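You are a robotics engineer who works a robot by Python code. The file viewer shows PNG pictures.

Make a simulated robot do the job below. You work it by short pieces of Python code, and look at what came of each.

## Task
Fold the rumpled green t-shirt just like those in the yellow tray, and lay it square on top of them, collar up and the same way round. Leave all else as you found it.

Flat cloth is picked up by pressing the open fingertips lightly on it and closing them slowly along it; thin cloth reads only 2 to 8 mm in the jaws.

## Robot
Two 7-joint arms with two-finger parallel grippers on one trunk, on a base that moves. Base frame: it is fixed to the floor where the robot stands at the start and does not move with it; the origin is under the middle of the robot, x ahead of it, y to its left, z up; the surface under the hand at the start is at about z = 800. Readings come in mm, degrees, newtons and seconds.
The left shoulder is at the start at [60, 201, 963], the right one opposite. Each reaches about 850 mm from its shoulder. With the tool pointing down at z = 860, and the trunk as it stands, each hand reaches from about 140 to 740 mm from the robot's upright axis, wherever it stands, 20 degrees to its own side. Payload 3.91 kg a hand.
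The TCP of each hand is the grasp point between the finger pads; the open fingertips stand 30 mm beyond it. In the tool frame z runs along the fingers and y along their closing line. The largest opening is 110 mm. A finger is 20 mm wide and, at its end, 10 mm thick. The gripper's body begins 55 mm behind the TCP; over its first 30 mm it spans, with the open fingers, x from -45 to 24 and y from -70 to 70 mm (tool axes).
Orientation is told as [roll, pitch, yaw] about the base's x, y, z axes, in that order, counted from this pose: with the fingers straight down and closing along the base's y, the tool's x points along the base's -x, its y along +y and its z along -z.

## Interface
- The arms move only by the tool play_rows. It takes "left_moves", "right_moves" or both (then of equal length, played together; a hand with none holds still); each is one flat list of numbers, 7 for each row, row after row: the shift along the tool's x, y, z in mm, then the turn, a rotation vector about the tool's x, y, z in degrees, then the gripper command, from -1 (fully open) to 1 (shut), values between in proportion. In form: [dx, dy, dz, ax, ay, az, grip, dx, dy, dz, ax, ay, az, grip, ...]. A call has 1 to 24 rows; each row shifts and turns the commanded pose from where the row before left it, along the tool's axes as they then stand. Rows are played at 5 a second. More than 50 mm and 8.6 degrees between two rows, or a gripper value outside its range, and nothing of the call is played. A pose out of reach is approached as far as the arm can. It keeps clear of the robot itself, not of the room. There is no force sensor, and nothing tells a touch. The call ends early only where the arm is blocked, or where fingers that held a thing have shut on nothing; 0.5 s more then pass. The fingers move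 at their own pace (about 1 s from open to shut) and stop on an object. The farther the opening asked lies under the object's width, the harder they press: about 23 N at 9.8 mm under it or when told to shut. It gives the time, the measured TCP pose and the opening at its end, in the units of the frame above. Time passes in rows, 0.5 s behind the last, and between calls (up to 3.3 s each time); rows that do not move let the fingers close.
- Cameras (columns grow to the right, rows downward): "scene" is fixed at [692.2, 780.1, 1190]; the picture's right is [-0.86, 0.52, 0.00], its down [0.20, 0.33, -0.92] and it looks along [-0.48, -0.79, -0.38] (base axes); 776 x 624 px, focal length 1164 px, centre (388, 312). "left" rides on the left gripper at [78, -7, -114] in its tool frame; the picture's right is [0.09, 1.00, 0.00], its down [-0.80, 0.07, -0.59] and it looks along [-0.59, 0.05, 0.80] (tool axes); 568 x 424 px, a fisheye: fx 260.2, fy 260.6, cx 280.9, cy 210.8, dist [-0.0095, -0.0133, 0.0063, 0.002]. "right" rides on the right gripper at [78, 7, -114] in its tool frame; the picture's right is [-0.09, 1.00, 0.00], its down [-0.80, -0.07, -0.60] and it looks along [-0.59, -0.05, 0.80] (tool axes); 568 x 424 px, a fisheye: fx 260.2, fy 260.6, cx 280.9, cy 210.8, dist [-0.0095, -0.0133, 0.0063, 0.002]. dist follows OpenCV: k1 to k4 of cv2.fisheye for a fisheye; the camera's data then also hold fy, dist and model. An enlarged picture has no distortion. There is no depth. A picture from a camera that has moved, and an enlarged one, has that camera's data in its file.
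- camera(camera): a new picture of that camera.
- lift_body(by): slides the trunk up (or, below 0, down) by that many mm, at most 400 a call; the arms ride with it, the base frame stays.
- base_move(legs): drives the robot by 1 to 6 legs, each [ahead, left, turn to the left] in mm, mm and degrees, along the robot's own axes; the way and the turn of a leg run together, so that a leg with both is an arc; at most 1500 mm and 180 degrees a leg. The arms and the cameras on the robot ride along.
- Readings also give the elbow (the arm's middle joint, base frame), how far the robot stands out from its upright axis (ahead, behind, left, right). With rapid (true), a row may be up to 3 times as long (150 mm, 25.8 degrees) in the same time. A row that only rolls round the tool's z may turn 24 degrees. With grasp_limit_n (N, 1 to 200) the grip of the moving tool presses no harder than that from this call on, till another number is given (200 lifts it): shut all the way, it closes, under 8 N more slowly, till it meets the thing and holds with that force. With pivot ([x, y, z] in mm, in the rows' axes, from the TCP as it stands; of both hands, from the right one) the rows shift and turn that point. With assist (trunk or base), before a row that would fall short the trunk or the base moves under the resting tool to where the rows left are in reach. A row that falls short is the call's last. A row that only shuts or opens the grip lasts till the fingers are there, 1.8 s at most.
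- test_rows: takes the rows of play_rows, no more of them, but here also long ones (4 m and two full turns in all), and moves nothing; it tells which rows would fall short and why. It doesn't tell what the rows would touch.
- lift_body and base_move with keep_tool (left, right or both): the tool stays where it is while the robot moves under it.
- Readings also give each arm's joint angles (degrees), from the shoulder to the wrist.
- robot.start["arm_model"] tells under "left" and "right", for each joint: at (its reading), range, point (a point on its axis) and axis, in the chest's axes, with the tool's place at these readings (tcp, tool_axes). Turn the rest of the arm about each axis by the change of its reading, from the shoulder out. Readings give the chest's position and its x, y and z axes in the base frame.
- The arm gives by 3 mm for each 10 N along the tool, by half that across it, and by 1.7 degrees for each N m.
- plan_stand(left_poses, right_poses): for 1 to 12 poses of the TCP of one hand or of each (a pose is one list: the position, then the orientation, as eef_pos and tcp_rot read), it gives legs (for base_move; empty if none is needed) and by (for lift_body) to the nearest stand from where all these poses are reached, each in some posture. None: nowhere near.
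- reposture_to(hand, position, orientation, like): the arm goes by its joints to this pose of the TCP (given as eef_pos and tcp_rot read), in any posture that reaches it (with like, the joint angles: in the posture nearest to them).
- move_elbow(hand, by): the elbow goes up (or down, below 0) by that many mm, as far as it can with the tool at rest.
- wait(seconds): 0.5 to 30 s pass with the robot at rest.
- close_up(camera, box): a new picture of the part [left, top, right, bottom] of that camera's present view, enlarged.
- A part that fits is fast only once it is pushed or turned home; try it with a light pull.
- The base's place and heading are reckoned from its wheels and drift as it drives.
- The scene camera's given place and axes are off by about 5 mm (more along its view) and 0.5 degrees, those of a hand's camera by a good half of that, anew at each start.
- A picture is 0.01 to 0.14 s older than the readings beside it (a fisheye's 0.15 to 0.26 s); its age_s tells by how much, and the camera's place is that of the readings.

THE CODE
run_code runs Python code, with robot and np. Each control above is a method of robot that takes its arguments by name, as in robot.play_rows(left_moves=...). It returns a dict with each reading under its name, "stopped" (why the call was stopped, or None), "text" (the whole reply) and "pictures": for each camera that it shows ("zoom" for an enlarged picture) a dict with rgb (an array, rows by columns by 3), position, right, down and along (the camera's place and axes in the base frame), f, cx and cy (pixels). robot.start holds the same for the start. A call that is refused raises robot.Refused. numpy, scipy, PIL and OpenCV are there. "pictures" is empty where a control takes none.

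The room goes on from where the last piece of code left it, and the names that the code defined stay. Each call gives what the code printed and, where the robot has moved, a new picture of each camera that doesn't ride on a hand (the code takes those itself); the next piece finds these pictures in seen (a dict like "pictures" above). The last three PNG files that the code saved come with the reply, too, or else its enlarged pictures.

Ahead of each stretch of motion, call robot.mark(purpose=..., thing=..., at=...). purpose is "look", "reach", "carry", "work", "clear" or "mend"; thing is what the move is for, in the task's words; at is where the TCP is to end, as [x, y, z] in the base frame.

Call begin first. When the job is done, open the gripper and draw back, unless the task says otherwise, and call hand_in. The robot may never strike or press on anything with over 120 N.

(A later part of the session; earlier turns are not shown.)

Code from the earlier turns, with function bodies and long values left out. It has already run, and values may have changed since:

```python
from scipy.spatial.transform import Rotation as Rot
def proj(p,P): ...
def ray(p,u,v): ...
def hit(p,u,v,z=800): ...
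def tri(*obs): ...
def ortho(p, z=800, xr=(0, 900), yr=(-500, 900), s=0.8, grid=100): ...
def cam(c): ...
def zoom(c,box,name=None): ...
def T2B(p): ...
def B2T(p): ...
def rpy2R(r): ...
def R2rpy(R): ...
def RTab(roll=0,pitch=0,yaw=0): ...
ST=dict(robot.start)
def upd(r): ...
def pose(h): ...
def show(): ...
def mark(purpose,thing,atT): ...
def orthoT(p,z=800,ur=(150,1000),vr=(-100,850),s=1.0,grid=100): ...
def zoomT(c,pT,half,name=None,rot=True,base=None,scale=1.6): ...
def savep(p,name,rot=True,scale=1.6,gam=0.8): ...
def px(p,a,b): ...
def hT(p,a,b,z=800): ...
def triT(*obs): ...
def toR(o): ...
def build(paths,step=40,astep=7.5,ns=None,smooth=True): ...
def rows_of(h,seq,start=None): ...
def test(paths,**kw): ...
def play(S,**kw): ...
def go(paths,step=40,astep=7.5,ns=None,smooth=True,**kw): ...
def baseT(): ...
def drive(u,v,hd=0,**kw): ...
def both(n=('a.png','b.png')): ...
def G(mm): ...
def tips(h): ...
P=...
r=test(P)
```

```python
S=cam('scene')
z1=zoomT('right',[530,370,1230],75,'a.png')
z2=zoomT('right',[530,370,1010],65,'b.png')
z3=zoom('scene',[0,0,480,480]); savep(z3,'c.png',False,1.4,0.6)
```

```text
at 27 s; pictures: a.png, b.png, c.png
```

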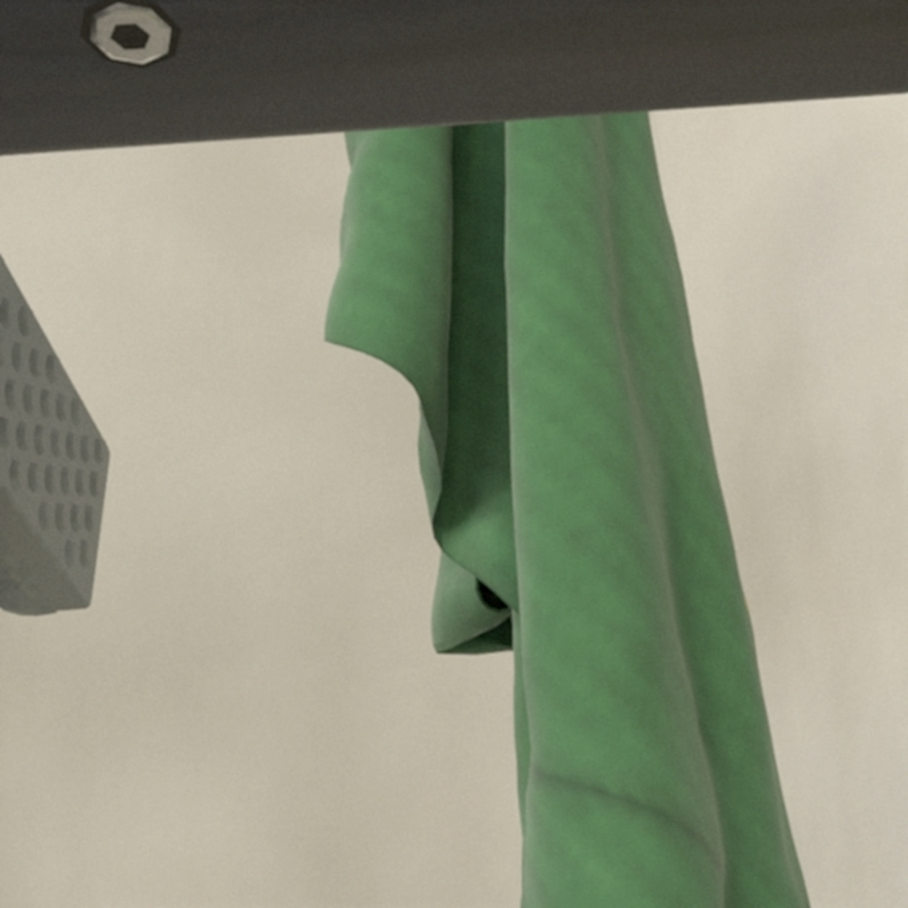

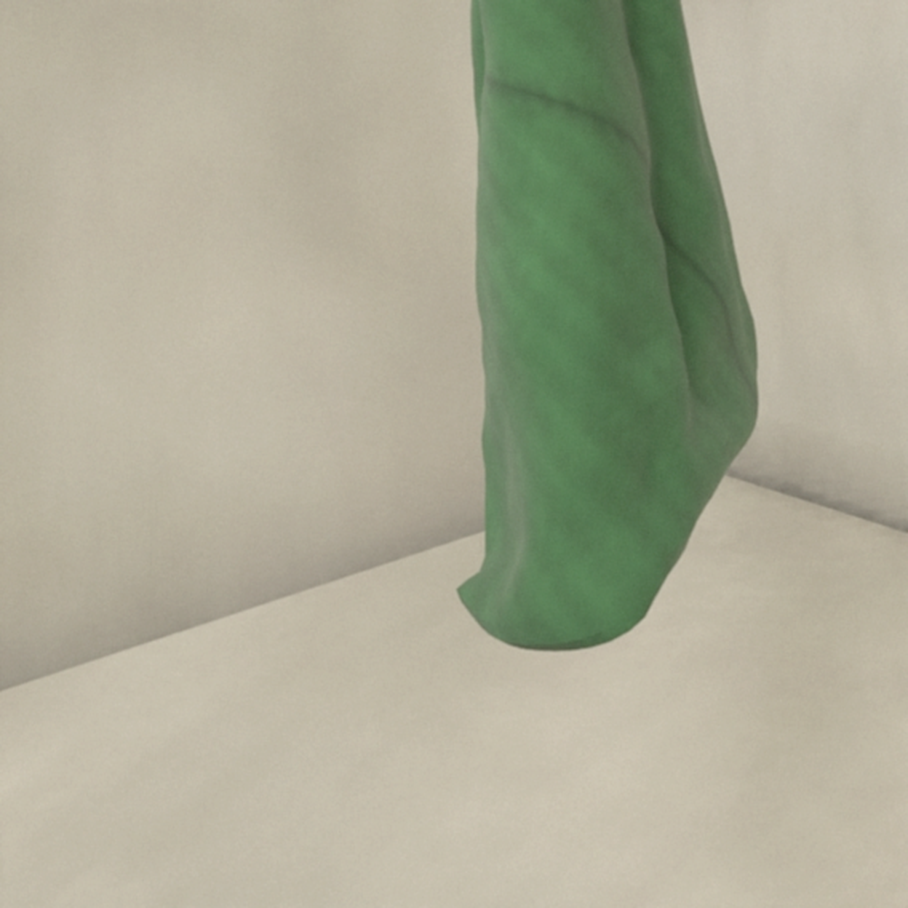

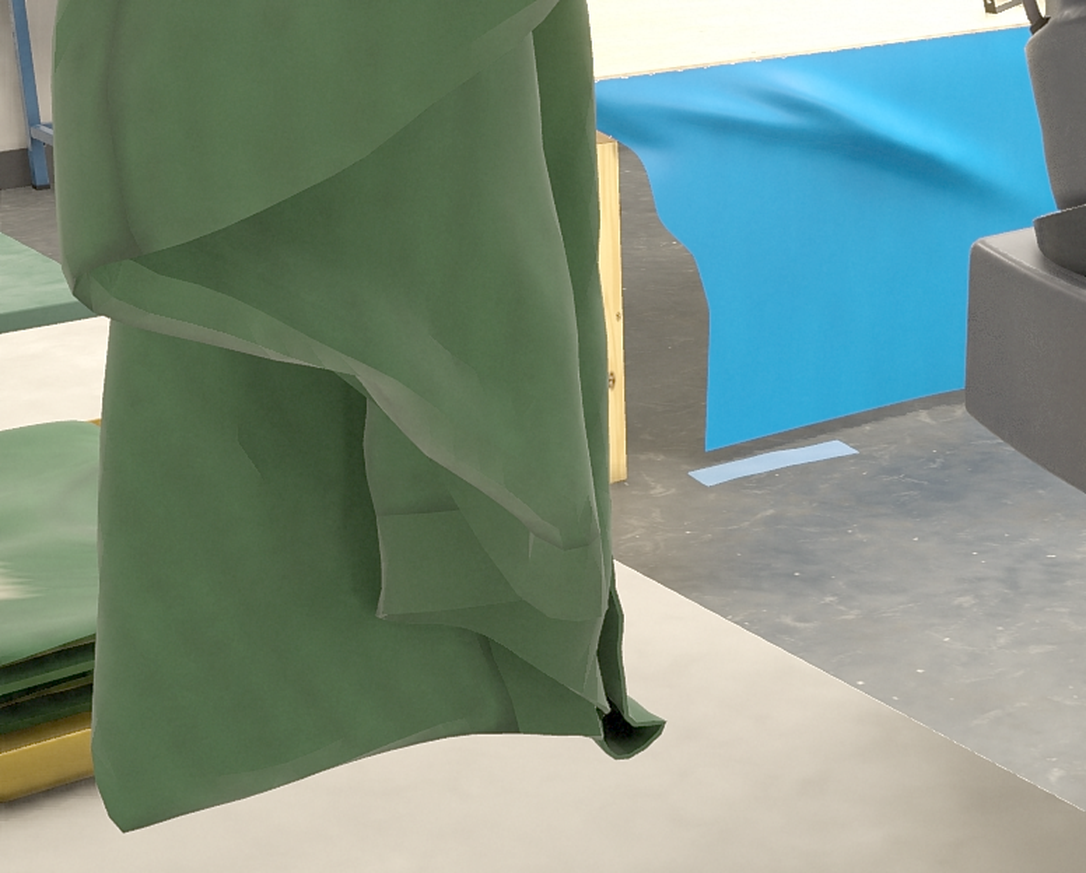

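```python
print('tip',triT((z3,665,721),(z2,458,590)))
print('sh?',triT((z3,125,830),(z2,755,420)))
print('sh? b',triT((z3,125,830),(z2,645,620)))
print('sh2?',triT((z3,75,290),(z2,755,420)))
def along(p,a,b,ds):
    q,u,v=px(p,a,b); d=ray(q,u,v); return [B2T(np.asarray(q['position'])+d*t).round() for t in ds]
for ab in[(125,830),(75,290),(378,615),(665,721),(555,0)]: print(ab,along(z3,*ab,[350,400,450,500,550]))
for ab in[(325,340),(440,652),(535,770)]: print(ab,along(z1,*ab,[400,450,500,550]))
for ab in[(755,420),(550,650)]: print(ab,along(z2,*ab,[400,450,500,550]))
z4=zoom('scene',[50,0,370,257]); savep(z4,'a.png',False,1.3,0.55)
z5=zoom('scene',[150,190,450,431]); savep(z5,'b.png',False,1.3,0.55)
z6=zoom('left',[200,0,370,170]); savep(z6,'c.png',True,1.5,0.7)
```

```text
tip (array([496.4, 327.5, 957. ]), array([0.8, 0.8]))
sh? (array([635.3, 333.9, 976.2]), array([1.6, 1.6]))
sh? b (array([592.6, 306.6, 942.2]), array([34.4, 34.4]))
sh2? (array([ 560.1,  209.4, 1031.4]), array([33.4, 33.4]))
(125, 830) [array([ 666.,  414., 1023.]), array([ 651.,  372., 1000.]), array([636., 331., 976.]), array([621., 290., 952.]), array([606., 248., 928.])]
(75, 290) [array([ 653.,  385., 1103.]), array([ 636.,  340., 1091.]), array([ 620.,  294., 1078.]), array([ 603.,  249., 1066.]), array([ 586.,  203., 1053.])]
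(378, 615) [array([ 621.,  419., 1051.]), array([ 600.,  378., 1031.]), array([ 579.,  338., 1011.]), array([558., 297., 991.]), array([536., 256., 971.])]
(665, 721) [array([ 586.,  450., 1033.]), array([ 560.,  414., 1011.]), array([534., 378., 988.]), array([508., 342., 966.]), array([481., 305., 944.])]
(555, 0) [array([ 580.,  413., 1144.]), array([ 553.,  372., 1138.]), array([ 526.,  330., 1131.]), array([ 498.,  289., 1125.]), array([ 471.,  247., 1118.])]
(325, 340) [array([ 429.,  272., 1226.]), array([ 448.,  316., 1241.]), array([ 467.,  360., 1255.]), array([ 486.,  404., 1270.])]
(440, 652) [array([ 460.,  275., 1142.]), array([ 484.,  319., 1146.]), array([ 507.,  363., 1150.]), array([ 530.,  407., 1154.])]
(535, 770) [array([ 481.,  264., 1110.]), array([ 507.,  307., 1110.]), array([ 533.,  350., 1110.]), array([ 559.,  393., 1110.])]
(755, 420) [array([ 530.,  215., 1014.]), array([ 562.,  251., 1003.]), array([593., 288., 991.]), array([625., 325., 979.])]
(550, 650) [array([473., 240., 971.]), array([498., 280., 953.]), array([523., 319., 936.]), array([548., 359., 918.])]
at 27 s; pictures: a.png, b.png, c.png
```

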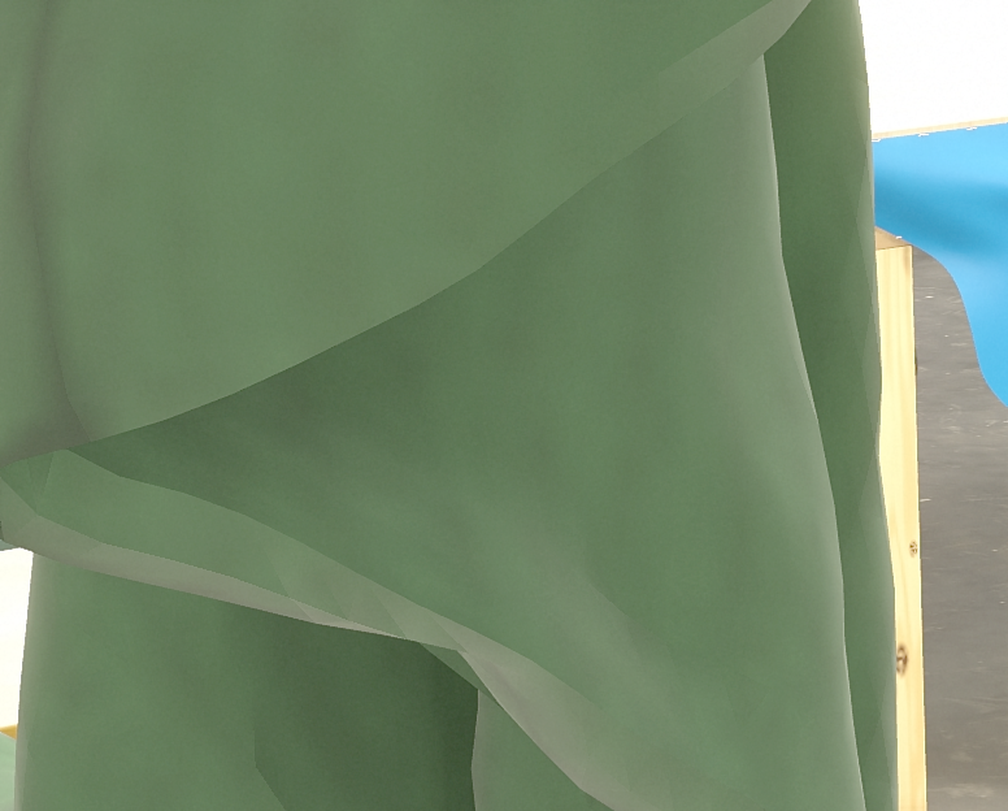

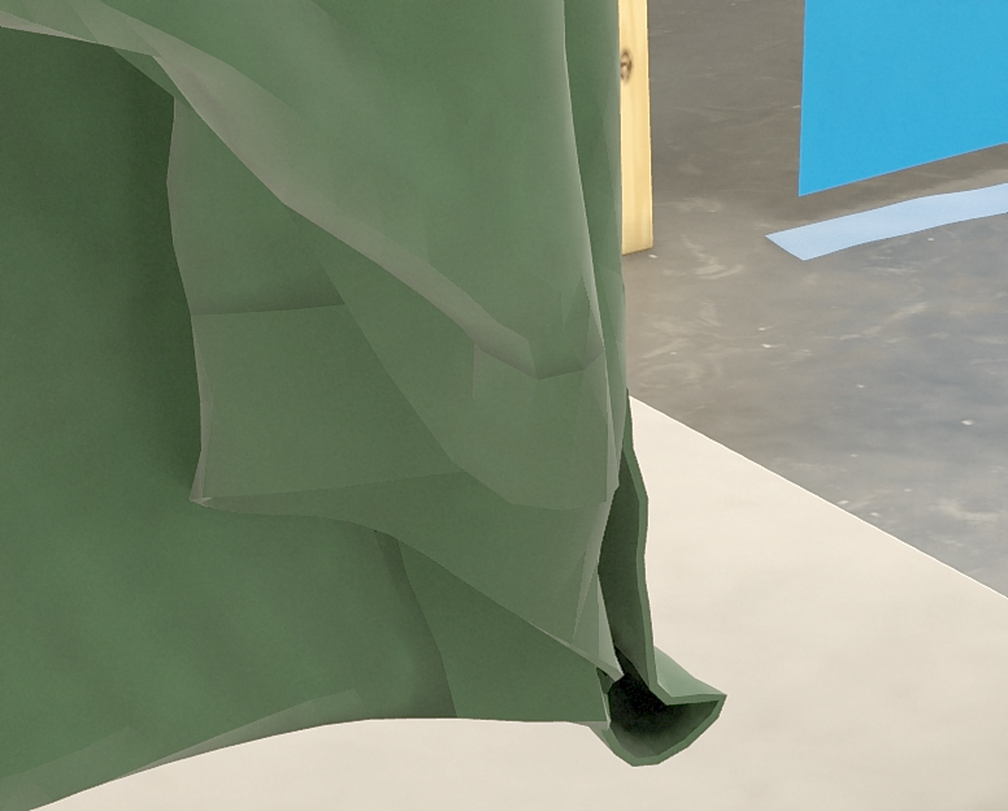

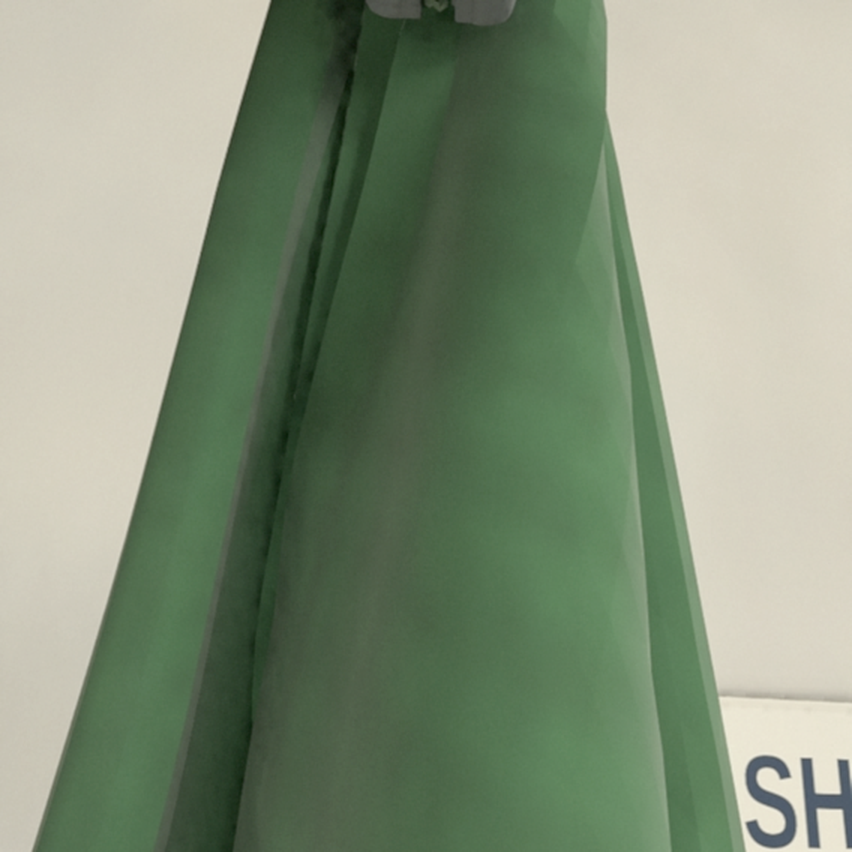

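```python
P={'left':[([480,380,1630],[0,-85,-55])],
   'right':[([480,90,1100],[0,-85,80],G(70))]}
r=test(P)
if r.get('every row is in reach') is not None or 'every row' in r['text']:
    mark('reach','shoulder of the green t-shirt',[480,90,1100])
    go(P,step=25,astep=5); upd(robot.wait(seconds=1.0)); show()
    R=cam('right'); savep(R,'a.png',True,2)
    z1=zoomT('right',[520,340,1060],100,'b.png')
```

```text
6 rows; every row is in reach
left T [ 480.9  380.5 1629.9] rpyT [  2.1 -85.3 -57.2] open 4.8 J [6.9, 12.0, 40.6, 47.4, 17.7, 58.9, -36.3] elbT [ 131.  606. 1445.]
right T [ 479.7   90.5 1100.3] rpyT [ -1.  -85.   81.1] open 70.0 J [-114.6, -53.9, -119.8, 98.1, 24.0, 58.3, -113.6] elbT [ 177. -221. 1239.]
baseT [-2.000e-01  2.833e+02] 6.0 chest z 1137.2 out [530.0, 290.0, 400.0, 580.0] t 30.2 stopped None
at 31 s; pictures: scene, a.png, b.png
```

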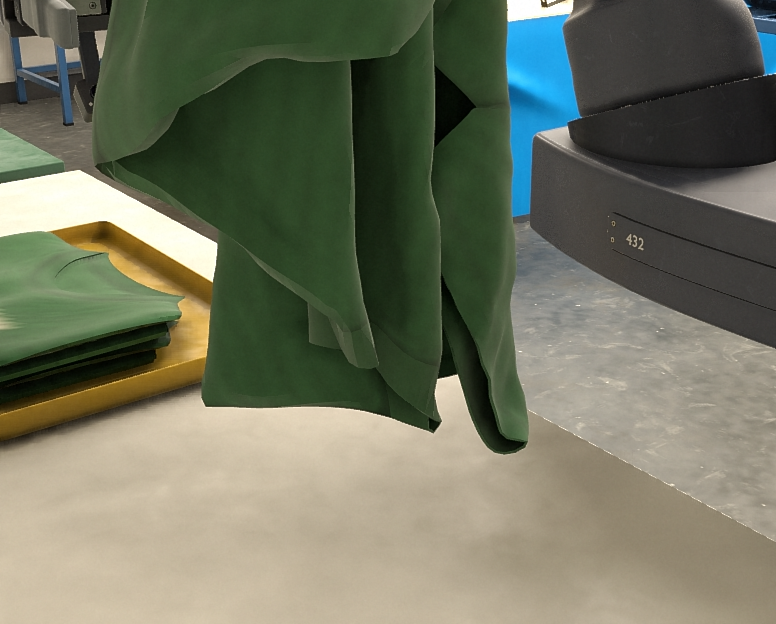

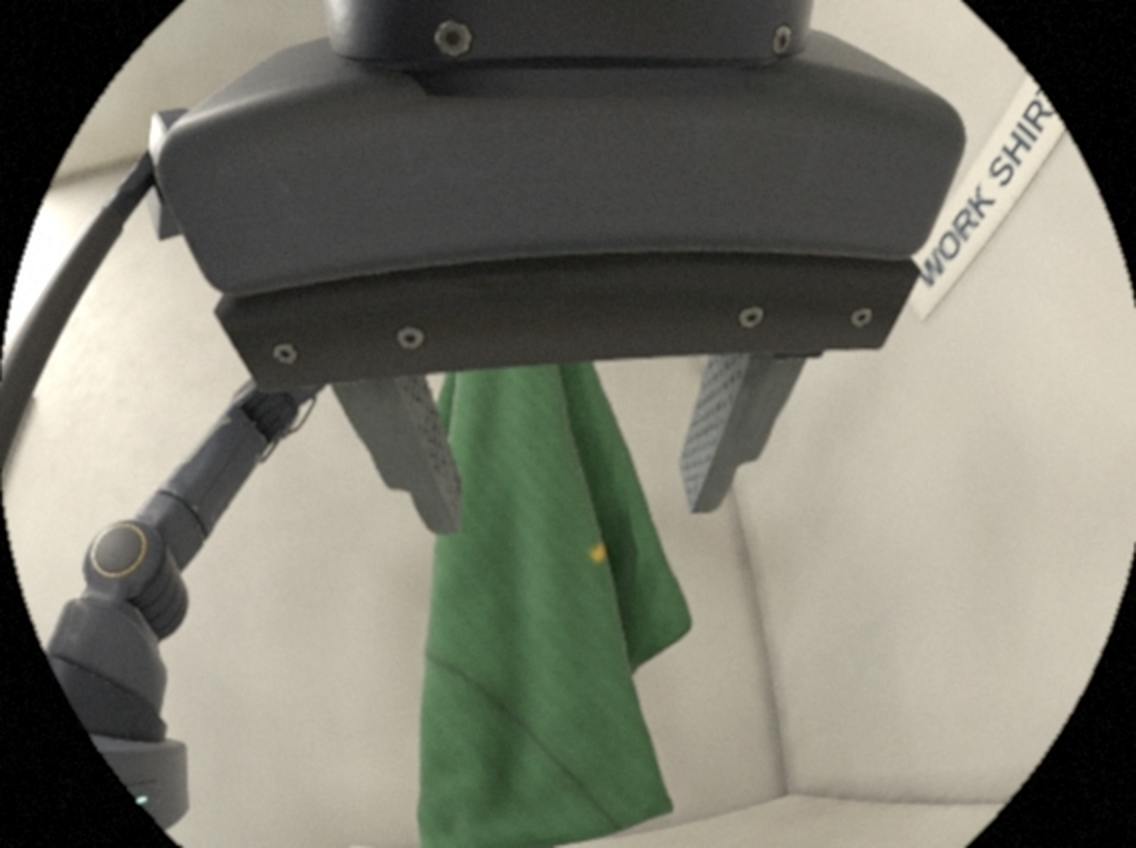

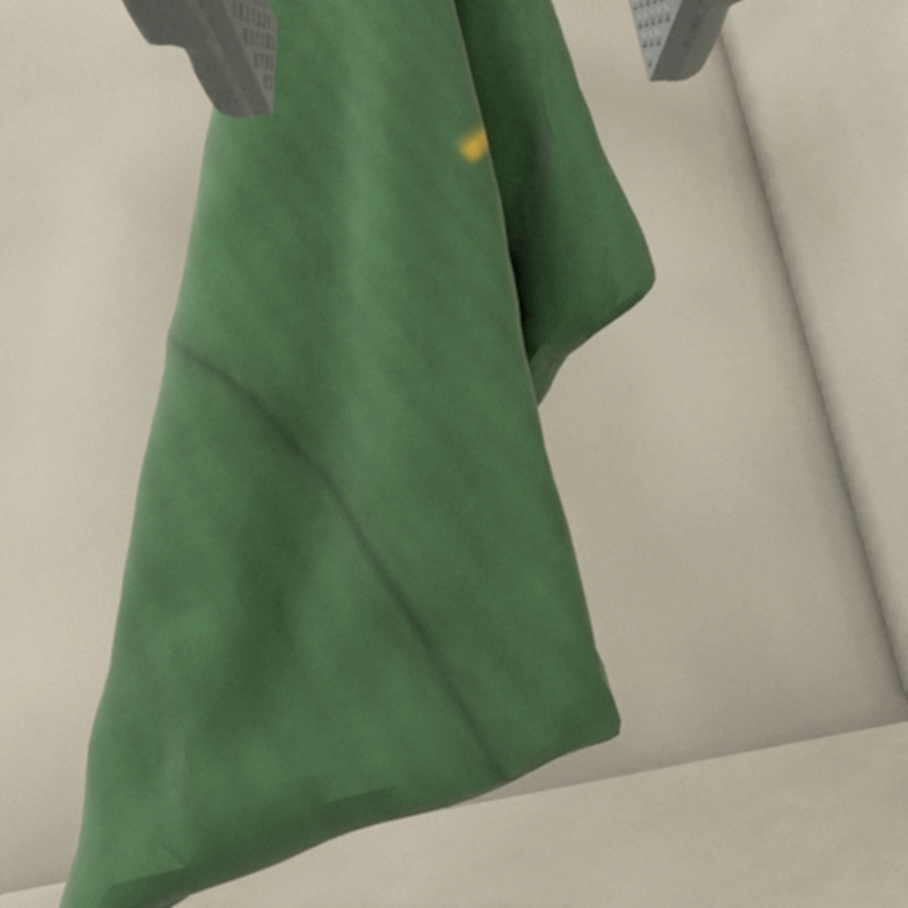

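```python
z3=zoom('scene',[40,0,440,322]); savep(z3,'a.png',False,1.3,0.55)
S=cam('scene')
z2=zoomT('right',[575,335,1060],50,'b.png')
print('sh1',triT((S,97,167),(z1,654,280)))
print('sh2 fold',triT((S,205,405),(z1,619,737)))
print('seam',triT((S,217,235),(z1,565,357)),triT((S,170,207),(z1,565,357)),triT((S,245,255),(z1,540,400)))
```

```text
sh1 (array([ 618.3,  349.4, 1086.9]), array([2.8, 2.8]))
sh2 fold (array([552.7, 286.5, 954.2]), array([2.6, 2.6]))
seam (array([ 570.9,  343.1, 1055.3]), array([4.8, 4.8])) (array([ 554.3,  279.3, 1049. ]), array([8.2, 8.2])) (array([ 554.5,  333. , 1040.6]), array([4., 4.]))
at 32 s; pictures: a.png, b.png
```

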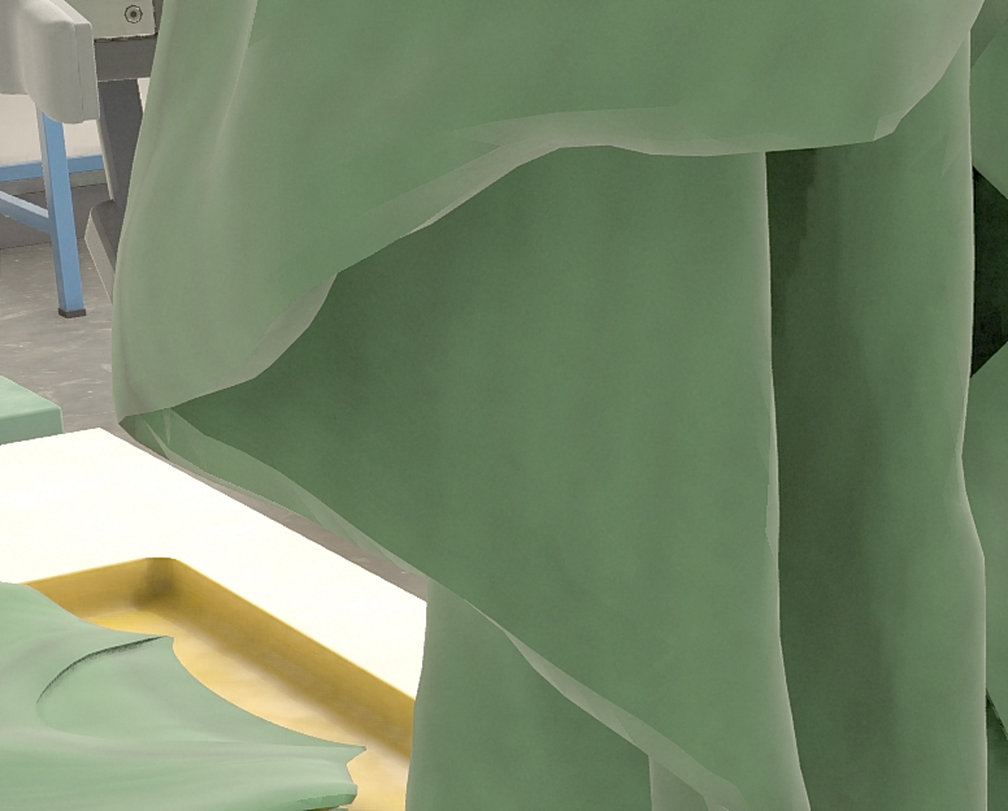

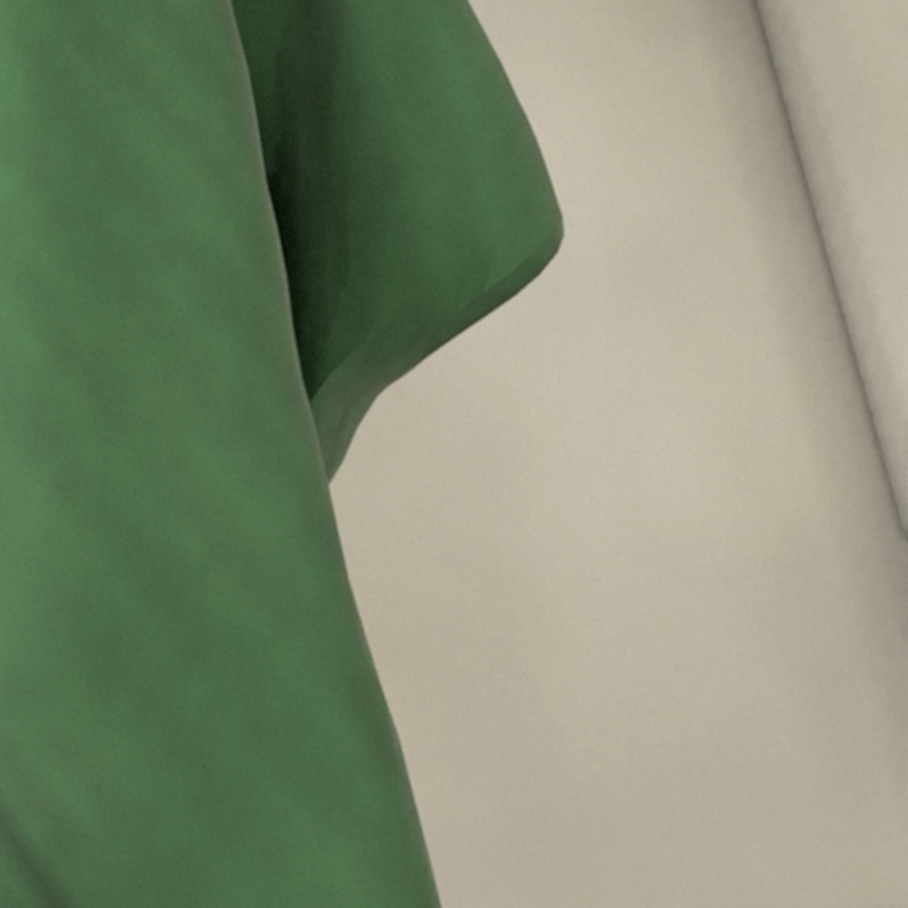

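```python
P={'left':[([415,345,1555],[0,-85,-108])],
   'right':[([535,95,1010],[0,-90,110],G(60))]}
r=test(P)
if 'every row' in r['text']:
    mark('reach','shoulder of the green t-shirt',[535,95,1010])
    go(P,step=25,astep=5); upd(robot.wait(seconds=1.5)); show()
    R=cam('right'); savep(R,'a.png',True,2)
    z1=zoomT('right',[490,225,1010],90,'b.png')
```

```text
8 rows; right hand would fall short: row 7, 8 (row 7: joint 1, 2 at its end (1 is at the shoulder); short by 6.0 mm and 2.0 degrees; another posture of the arm reaches the last pose; with assist the robot looks for a place from which the rows are in reach)
at 32 s; pictures: scene
```

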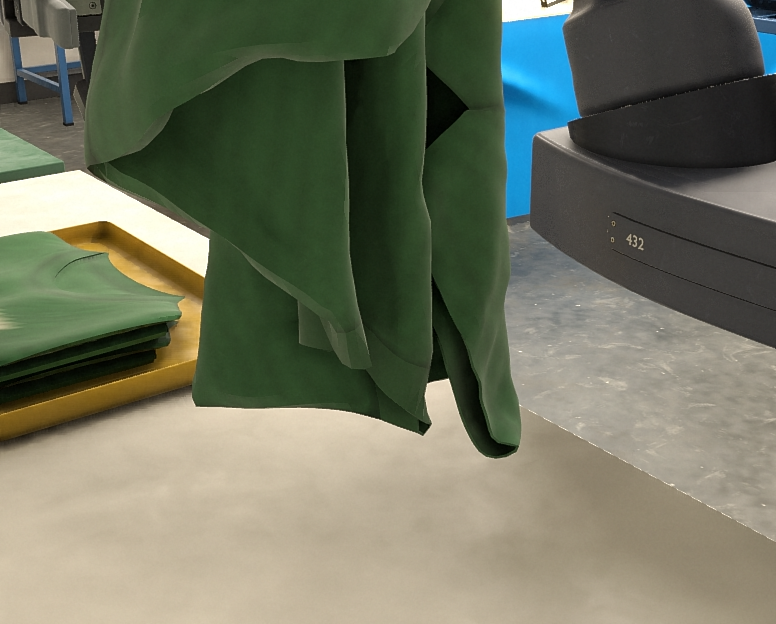

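```python
from scipy.optimize import least_squares
AM=robot.start['arm_model']
def chest():
    return np.array(ST['chest position']),np.array(ST['chest axes']).T
def fk(h,q,ch=None):
    m=AM[h]; Rr=np.eye(3); t=np.zeros(3); pts=[]
    for i in range(7):
        a=np.array(m['axis'][i]); a/=np.linalg.norm(a); c=np.array(m['point'][i])
        pts.append(Rr@c+t)
        Ri=Rot.from_rotvec(a*np.radians(q[i]-m['at'][i])).as_matrix()
        t=t+Rr@(c-Ri@c); Rr=Rr@Ri
    c0,C=ch or chest()
    p=c0+C@(Rr@np.array(m['tcp'])+t); R=C@Rr@np.array(m['tool_axes']).T
    return p,R,[c0+C@x for x in pts]
def ik(h,pT,o,q0,w=0.02,ch=None,elb=None):
    p=T2B(pT); R=toR(o); rg=np.array(AM[h]['range']); q0=np.clip(np.array(q0,float),rg[:,0]+2.1,rg[:,1]-2.1)
    def f(q):
        a,B,pts=fk(h,q,ch); e=[a-p,3*Rot.from_matrix(R.T@B).as_rotvec(degrees=True),w*(q-q0)]
        if elb is not None: e.append(0.02*(pts[3]-T2B(elb)))
        return np.concatenate(e)
    s=least_squares(f,q0,bounds=(rg[:,0]+2,rg[:,1]-2)); return s.x.round(1),round(float(np.linalg.norm(s.fun[:6])),1),B2T(fk(h,s.x,ch)[2][3]).round()
for h in('left','right'):
    p,R,pts=fk(h,ST[h+'_joint angles']); print(p-pose(h)[0],np.degrees(Rot.from_matrix(R.T@pose(h)[1]).magnitude()),pts[3]-ST[h+'_elbow'])
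q0=np.array(ST['right_joint angles'])
for seed in([50,60,60,90,20,70,-110],[30,60,20,90,60,70,-130],[70,70,80,90,0,80,-90],[30,60,20,90,-120,-70,50]):
    q,e,el=ik('right',[535,95,1010],[0,-90,110],seed); print(q,e,el)
    print(np.array([B2T(fk('right',q0+(q-q0)*t)[0]) for t in np.linspace(0,1,7)]).round().tolist())
```

```text
[-1.35723188 -1.27538758  0.44252997] 0.08248218812127843 [ 0.63274619 -2.05754337  0.49690576]
[-1.04996226 -1.05661473  0.6580526 ] 0.04405363094704611 [ 0.53605603 -1.1205427  -0.41925865]
[  40.3   79.5   50.3   52.     9.5  100.4 -111.2] 0.0 [ 317. -143. 1121.]
[[479.0, 90.0, 1101.0], [460.0, -18.0, 1280.0], [441.0, 27.0, 1371.0], [484.0, 121.0, 1320.0], [523.0, 171.0, 1182.0], [530.0, 169.0, 1066.0], [535.0, 95.0, 1010.0]]
[  26.9   71.4   13.3   52.    38.7  107.2 -126.7] 0.0 [ 349.  -93. 1188.]
[[479.0, 90.0, 1101.0], [465.0, -28.0, 1264.0], [439.0, -9.0, 1368.0], [472.0, 73.0, 1355.0], [523.0, 129.0, 1243.0], [542.0, 135.0, 1107.0], [535.0, 95.0, 1010.0]]
[  44.9   87.8   71.6   52.    -9.   100.3 -100.7] 0.0 [ 302. -148. 1067.]
[[479.0, 90.0, 1101.0], [456.0, -8.0, 1290.0], [441.0, 59.0, 1369.0], [484.0, 161.0, 1292.0], [512.0, 210.0, 1147.0], [518.0, 200.0, 1051.0], [535.0, 95.0, 1010.0]]
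[  26.9   71.4   13.3   52.  -141.3 -107.2   53.3] 0.0 [ 349.  -93. 1188.]
[[479.0, 90.0, 1101.0], [549.0, -138.0, 1221.0], [539.0, -207.0, 1469.0], [592.0, -32.0, 1577.0], [674.0, 142.0, 1413.0], [645.0, 171.0, 1169.0], [535.0, 95.0, 1010.0]]
at 32 s; pictures: none, as the robot has not moved
```

```python
def repo(h,pT,o,like):
    r=upd(robot.reposture_to(hand=h,position=[float(x) for x in T2B(pT)],orientation=[float(x) for x in R2rpy(toR(o))],like=[float(x) for x in like]))
    if r['stopped']: print(r['text'])
q,e,el=ik('right',[520,85,1015],[0,-85,103],[32,72,28,55,30,100,-120]); print(q,e,el)
print(ik('right',[485,225,1005],[0,-88,106],q))
mark('reach','shoulder of the green t-shirt',[520,85,1015])
repo('right',[520,85,1015],[0,-85,103],q)
P={'left':[([415,345,1555],[0,-85,-108])]}
go(P,step=25,astep=5); upd(robot.wait(seconds=2)); show()
R=cam('right'); savep(R,'a.png',True,2)
z1=zoomT('right',[490,225,1010],90,'b.png')
```

```text
[  36.8   65.1   26.5   64.8   28.6   92.9 -124.6] 0.0 [ 309. -141. 1208.]
(array([  29.2,   67.7,   29.8,   80.2,   32.5,   75.2, -129. ]), 0.0, array([ 337., -107., 1205.]))
left T [ 415.4  344.7 1555.6] rpyT [  -4.4  -84.9 -103.4] open 4.8 J [11.9, 30.4, 58.0, 43.4, 35.9, 93.1, -55.6] elbT [ 228.  618. 1400.]
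right T [ 520.7   84.8 1014.8] rpyT [ -0.2 -85.  103.1] open 70.0 J [37.1, 65.0, 26.8, 65.0, 28.4, 92.9, -124.6] elbT [ 307. -141. 1209.]
baseT [-2.000e-01  2.833e+02] 6.0 chest z 1137.6 out [620.0, 290.0, 410.0, 500.0] t 41.8 stopped None
at 43 s; pictures: scene, a.png, b.png
```

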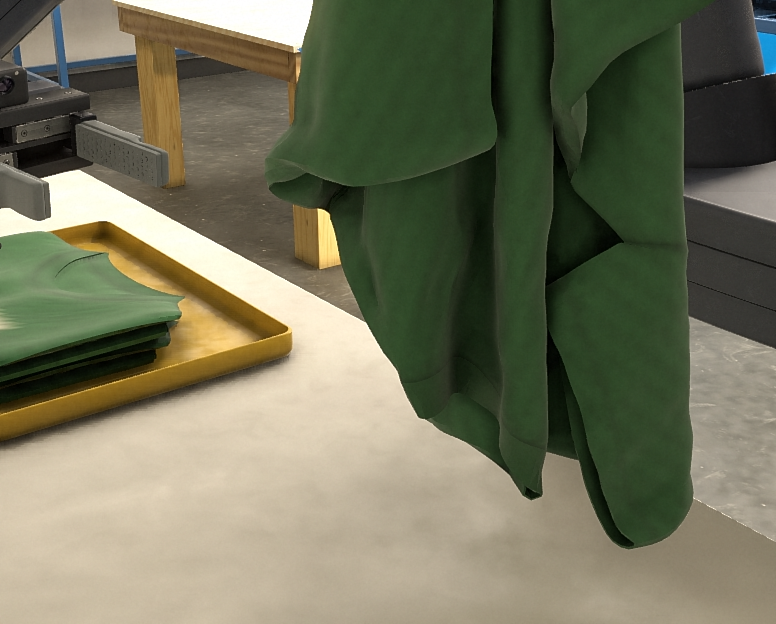

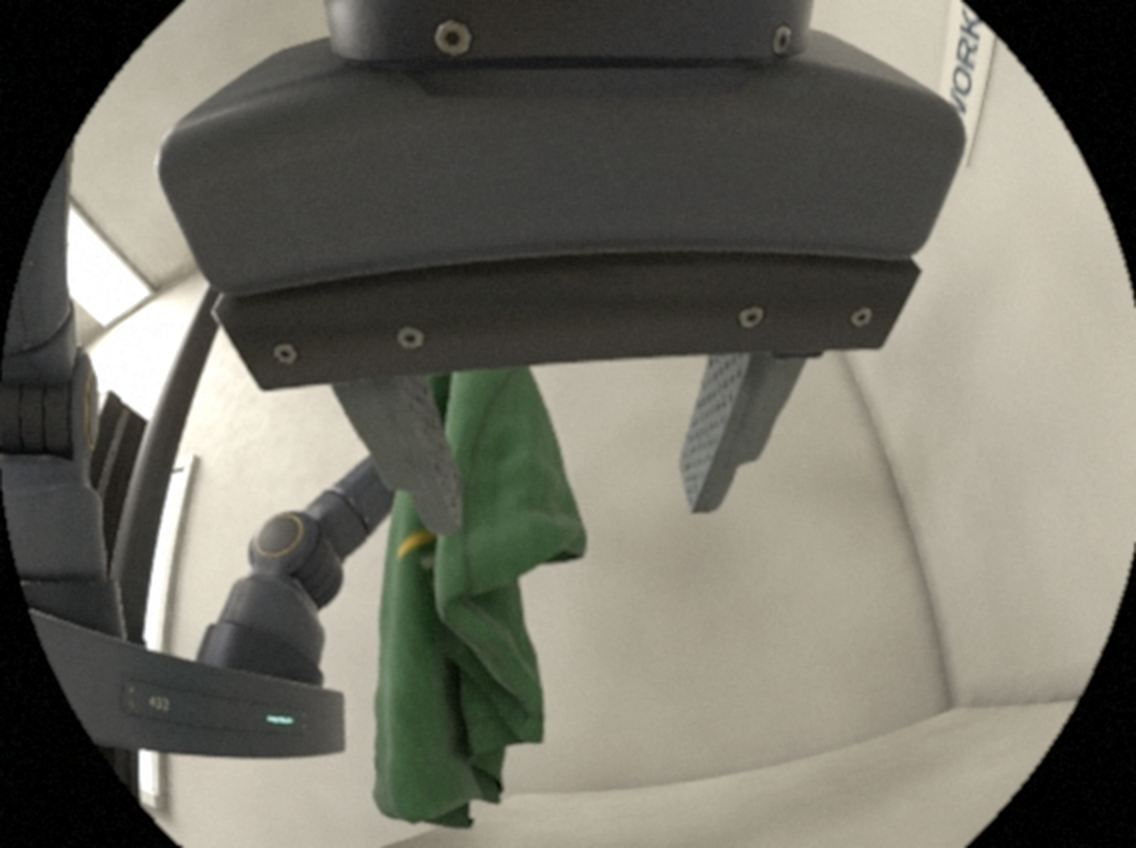

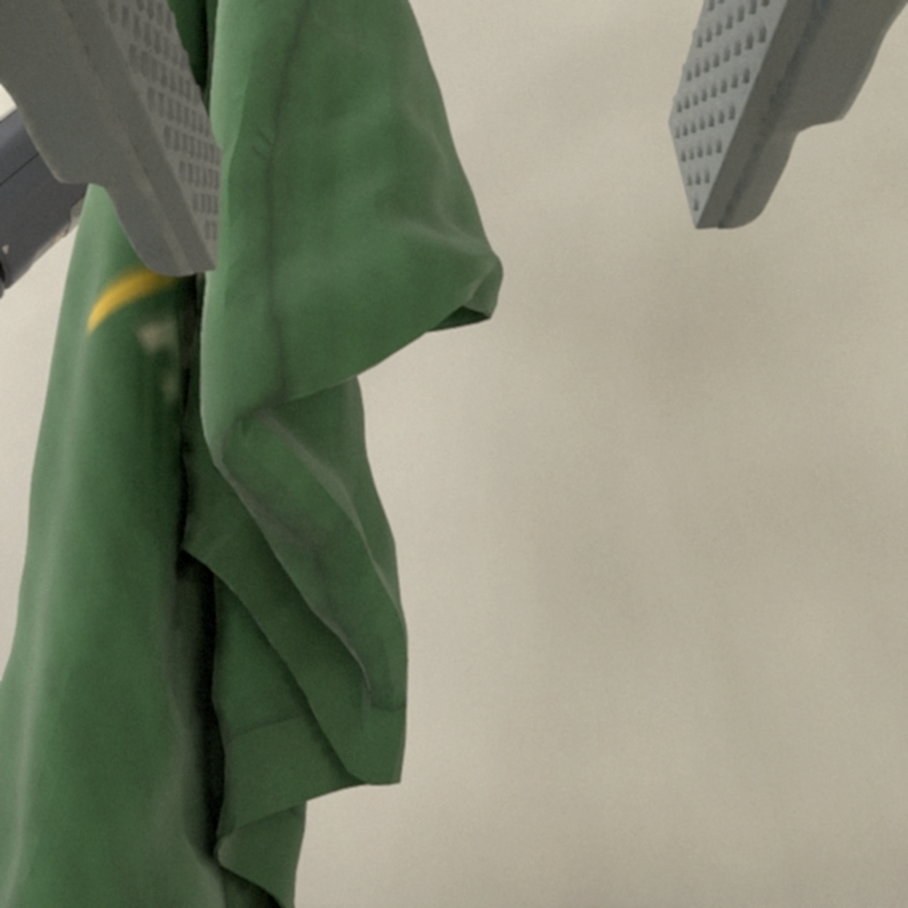

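```python
S=cam('scene'); z3=zoom('scene',[230,60,560,325]); savep(z3,'a.png',False,1.3,0.55)
z1=zoomT('right',[460,240,985],60,'b.png')
```

```text
at 43 s; pictures: a.png, b.png
```

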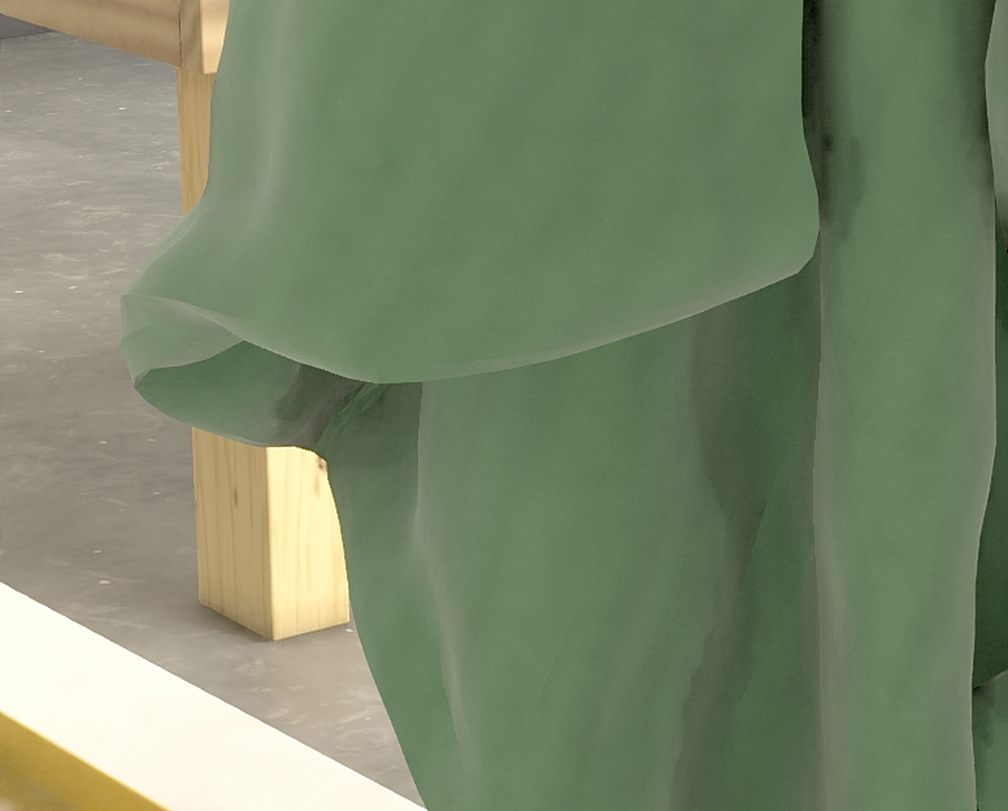

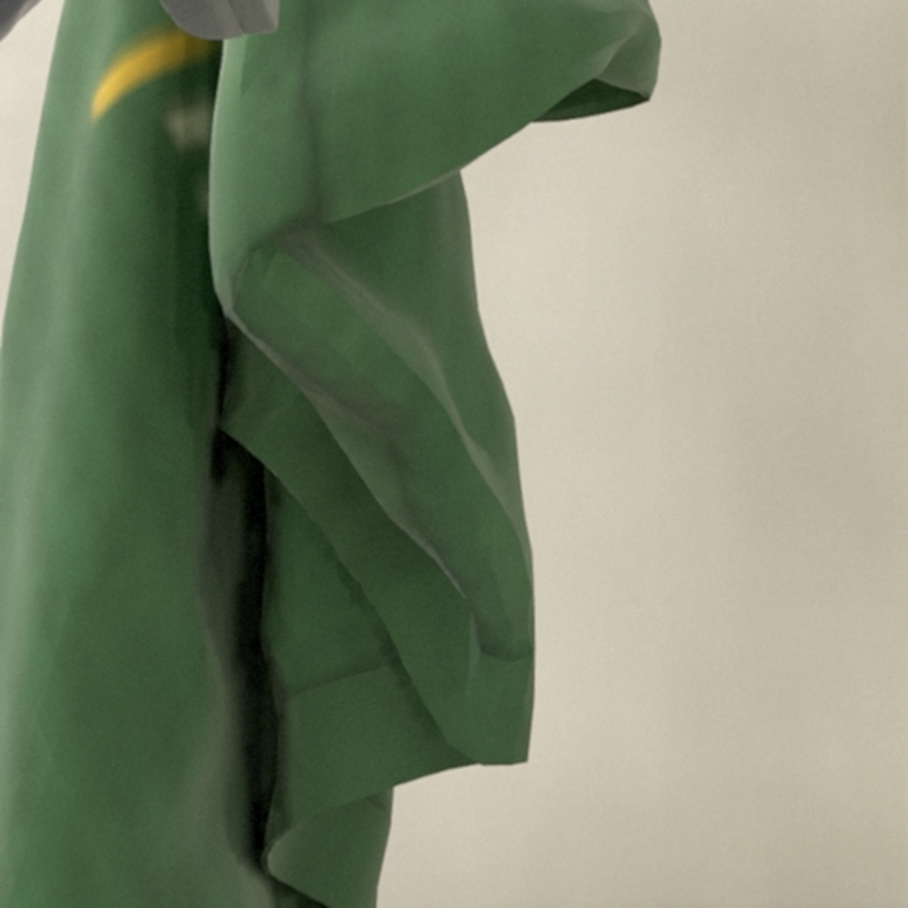

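```python
print('sleeve',triT((z3,135,387),(z1,649,99)))
print('armhole end',triT((z3,285,446),(z1,325,222)))
print('collar',triT((S,420,417),(z1,528,762)),triT((S,402,382),(z1,530,655)))
print('corner',along(z1,228,310,[220,240,260,280]))
for P_ in along(z1,228,310,[220,240,260,280]): print(P_,proj(S,T2B(P_)).round())
for P_ in along(z1,395,510,[240,260,280,300]): print(P_,proj(S,T2B(P_)).round())
for P_ in along(z1,440,380,[240,260,280,300]): print(P_,proj(S,T2B(P_)).round())
```

```text
sleeve (array([ 492.9,  250. , 1033.8]), array([1.1, 1.1]))
armhole end (array([ 441.3,  213.9, 1007.9]), array([1., 1.]))
collar (array([447.8, 306.2, 923.8]), array([1.6, 1.6])) (array([451.9, 296.9, 941. ]), array([2., 2.]))
corner [array([449., 162., 986.]), array([440., 180., 990.]), array([432., 198., 993.]), array([423., 215., 997.])]
[449. 162. 986.] [261. 222.]
[440. 180. 990.] [291. 220.]
[432. 198. 993.] [321. 220.]
[423. 215. 997.] [353. 218.]
[461. 192. 962.] [273. 281.]
[454. 211. 964.] [302. 285.]
[448. 230. 965.] [332. 291.]
[441. 249. 967.] [364. 295.]
[468. 193. 979.] [261. 255.]
[462. 212. 981.] [290. 259.]
[456. 230. 984.] [318. 261.]
[449. 249. 987.] [350. 262.]
at 43 s; pictures: none, as the robot has not moved
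```

```python
mark('reach','shoulder of the green t-shirt',[436,222,995])
go({'right':[([432,135,992],[0,-92,88],G(52))]},step=25,astep=5); show()
R=cam('right'); z2=zoomT('right',[435,215,1000],85,'b.png')
```

```text
left T [ 415.2  344.6 1555.6] rpyT [  -4.3  -84.9 -103.5] open 4.8 J [11.9, 30.5, 57.9, 43.3, 35.9, 93.1, -55.6] elbT [ 229.  617. 1399.]
right T [430.4 134.7 992.7] rpyT [-179.2  -87.8  -92.9] open 52.4 J [51.3, 60.7, 31.0, 100.1, 38.9, 67.5, -144.2] elbT [ 247. -191. 1215.]
baseT [-2.000e-01  2.833e+02] 6.0 chest z 1137.6 out [540.0, 290.0, 410.0, 550.0] t 44.6 stopped None
at 45 s; pictures: scene, b.png
```

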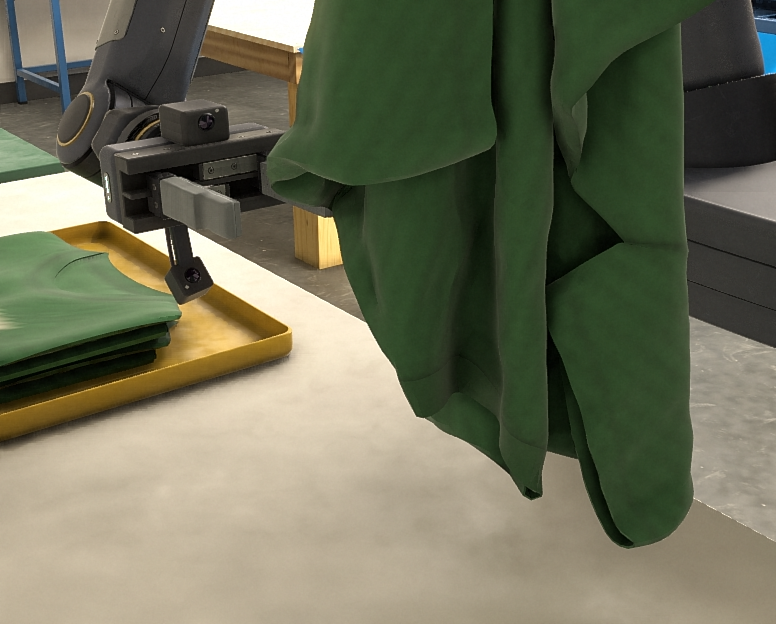

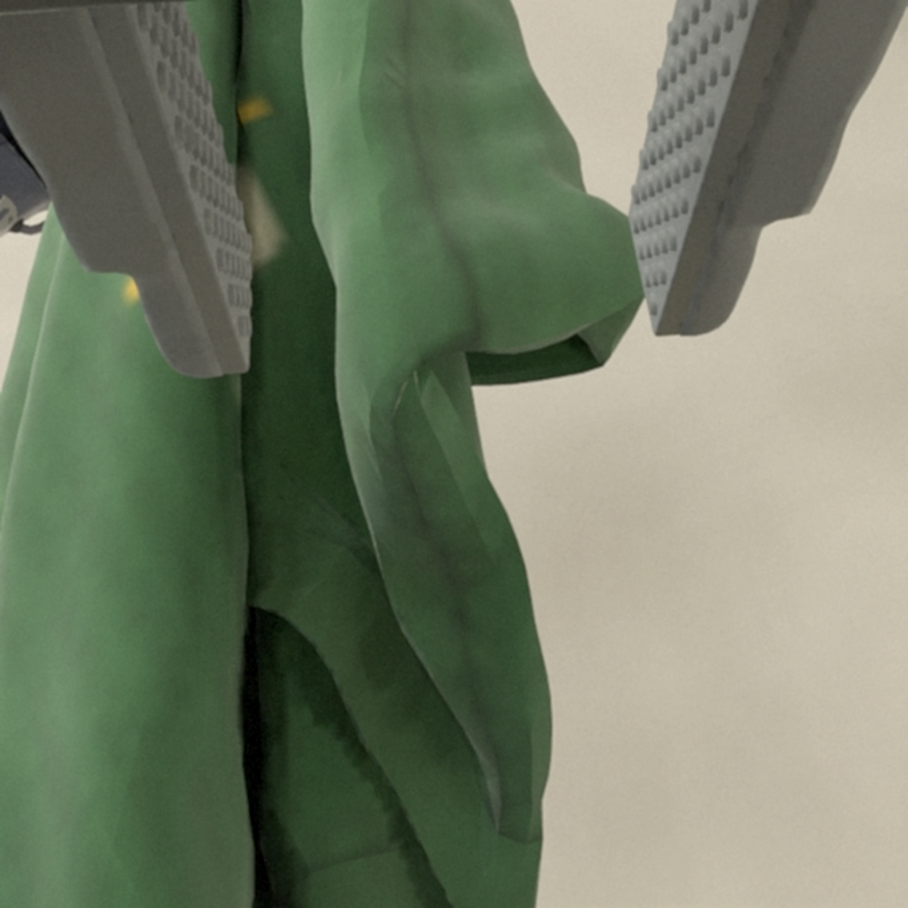

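```python
print(triT((z1,325,222),(z2,475,348)),triT((z1,238,290),(z2,375,415)),triT((z1,649,99),(z2,602,366)),triT((z1,530,655),(z2,541,838)),triT((z1,220,430),(z2,250,605)))
```

```text
(array([ 440.3,  215.3, 1009.7]), array([0.4, 0.4])) (array([ 421.7,  222.5, 1001.7]), array([0.1, 0.1])) (array([ 483.1,  307.2, 1050.7]), array([0.6, 0.6])) (array([451. , 296.2, 943.2]), array([0.6, 0.6])) (array([394.8, 274.8, 986.6]), array([0.2, 0.2]))
at 45 s; pictures: none, as the robot has not moved
```

```python
go({'right':[([431,190,996],None,G(48)),([431,228,998],None,G(46))]},step=[28,19])
go({'right':[(None,None,1)]},ns=[1]); show()
R=cam('right'); z2=zoomT('right',[435,240,1000],110,'b.png')
```

```text
left T [ 415.3  345.  1555.5] rpyT [  -4.3  -84.9 -103.4] open 4.8 J [11.9, 30.5, 58.0, 43.3, 35.9, 93.1, -55.6] elbT [ 229.  617. 1399.]
right T [431.3 228.1 997.5] rpyT [-175.6  -88.   -96.3] open 2.7 J [44.4, 65.8, 36.0, 105.7, 44.6, 52.6, -147.9] elbT [ 283. -168. 1194.]
baseT [-2.000e-01  2.833e+02] 6.0 chest z 1137.6 out [540.0, 290.0, 410.0, 530.0] t 47.5 stopped None
at 48 s; pictures: scene, b.png
```

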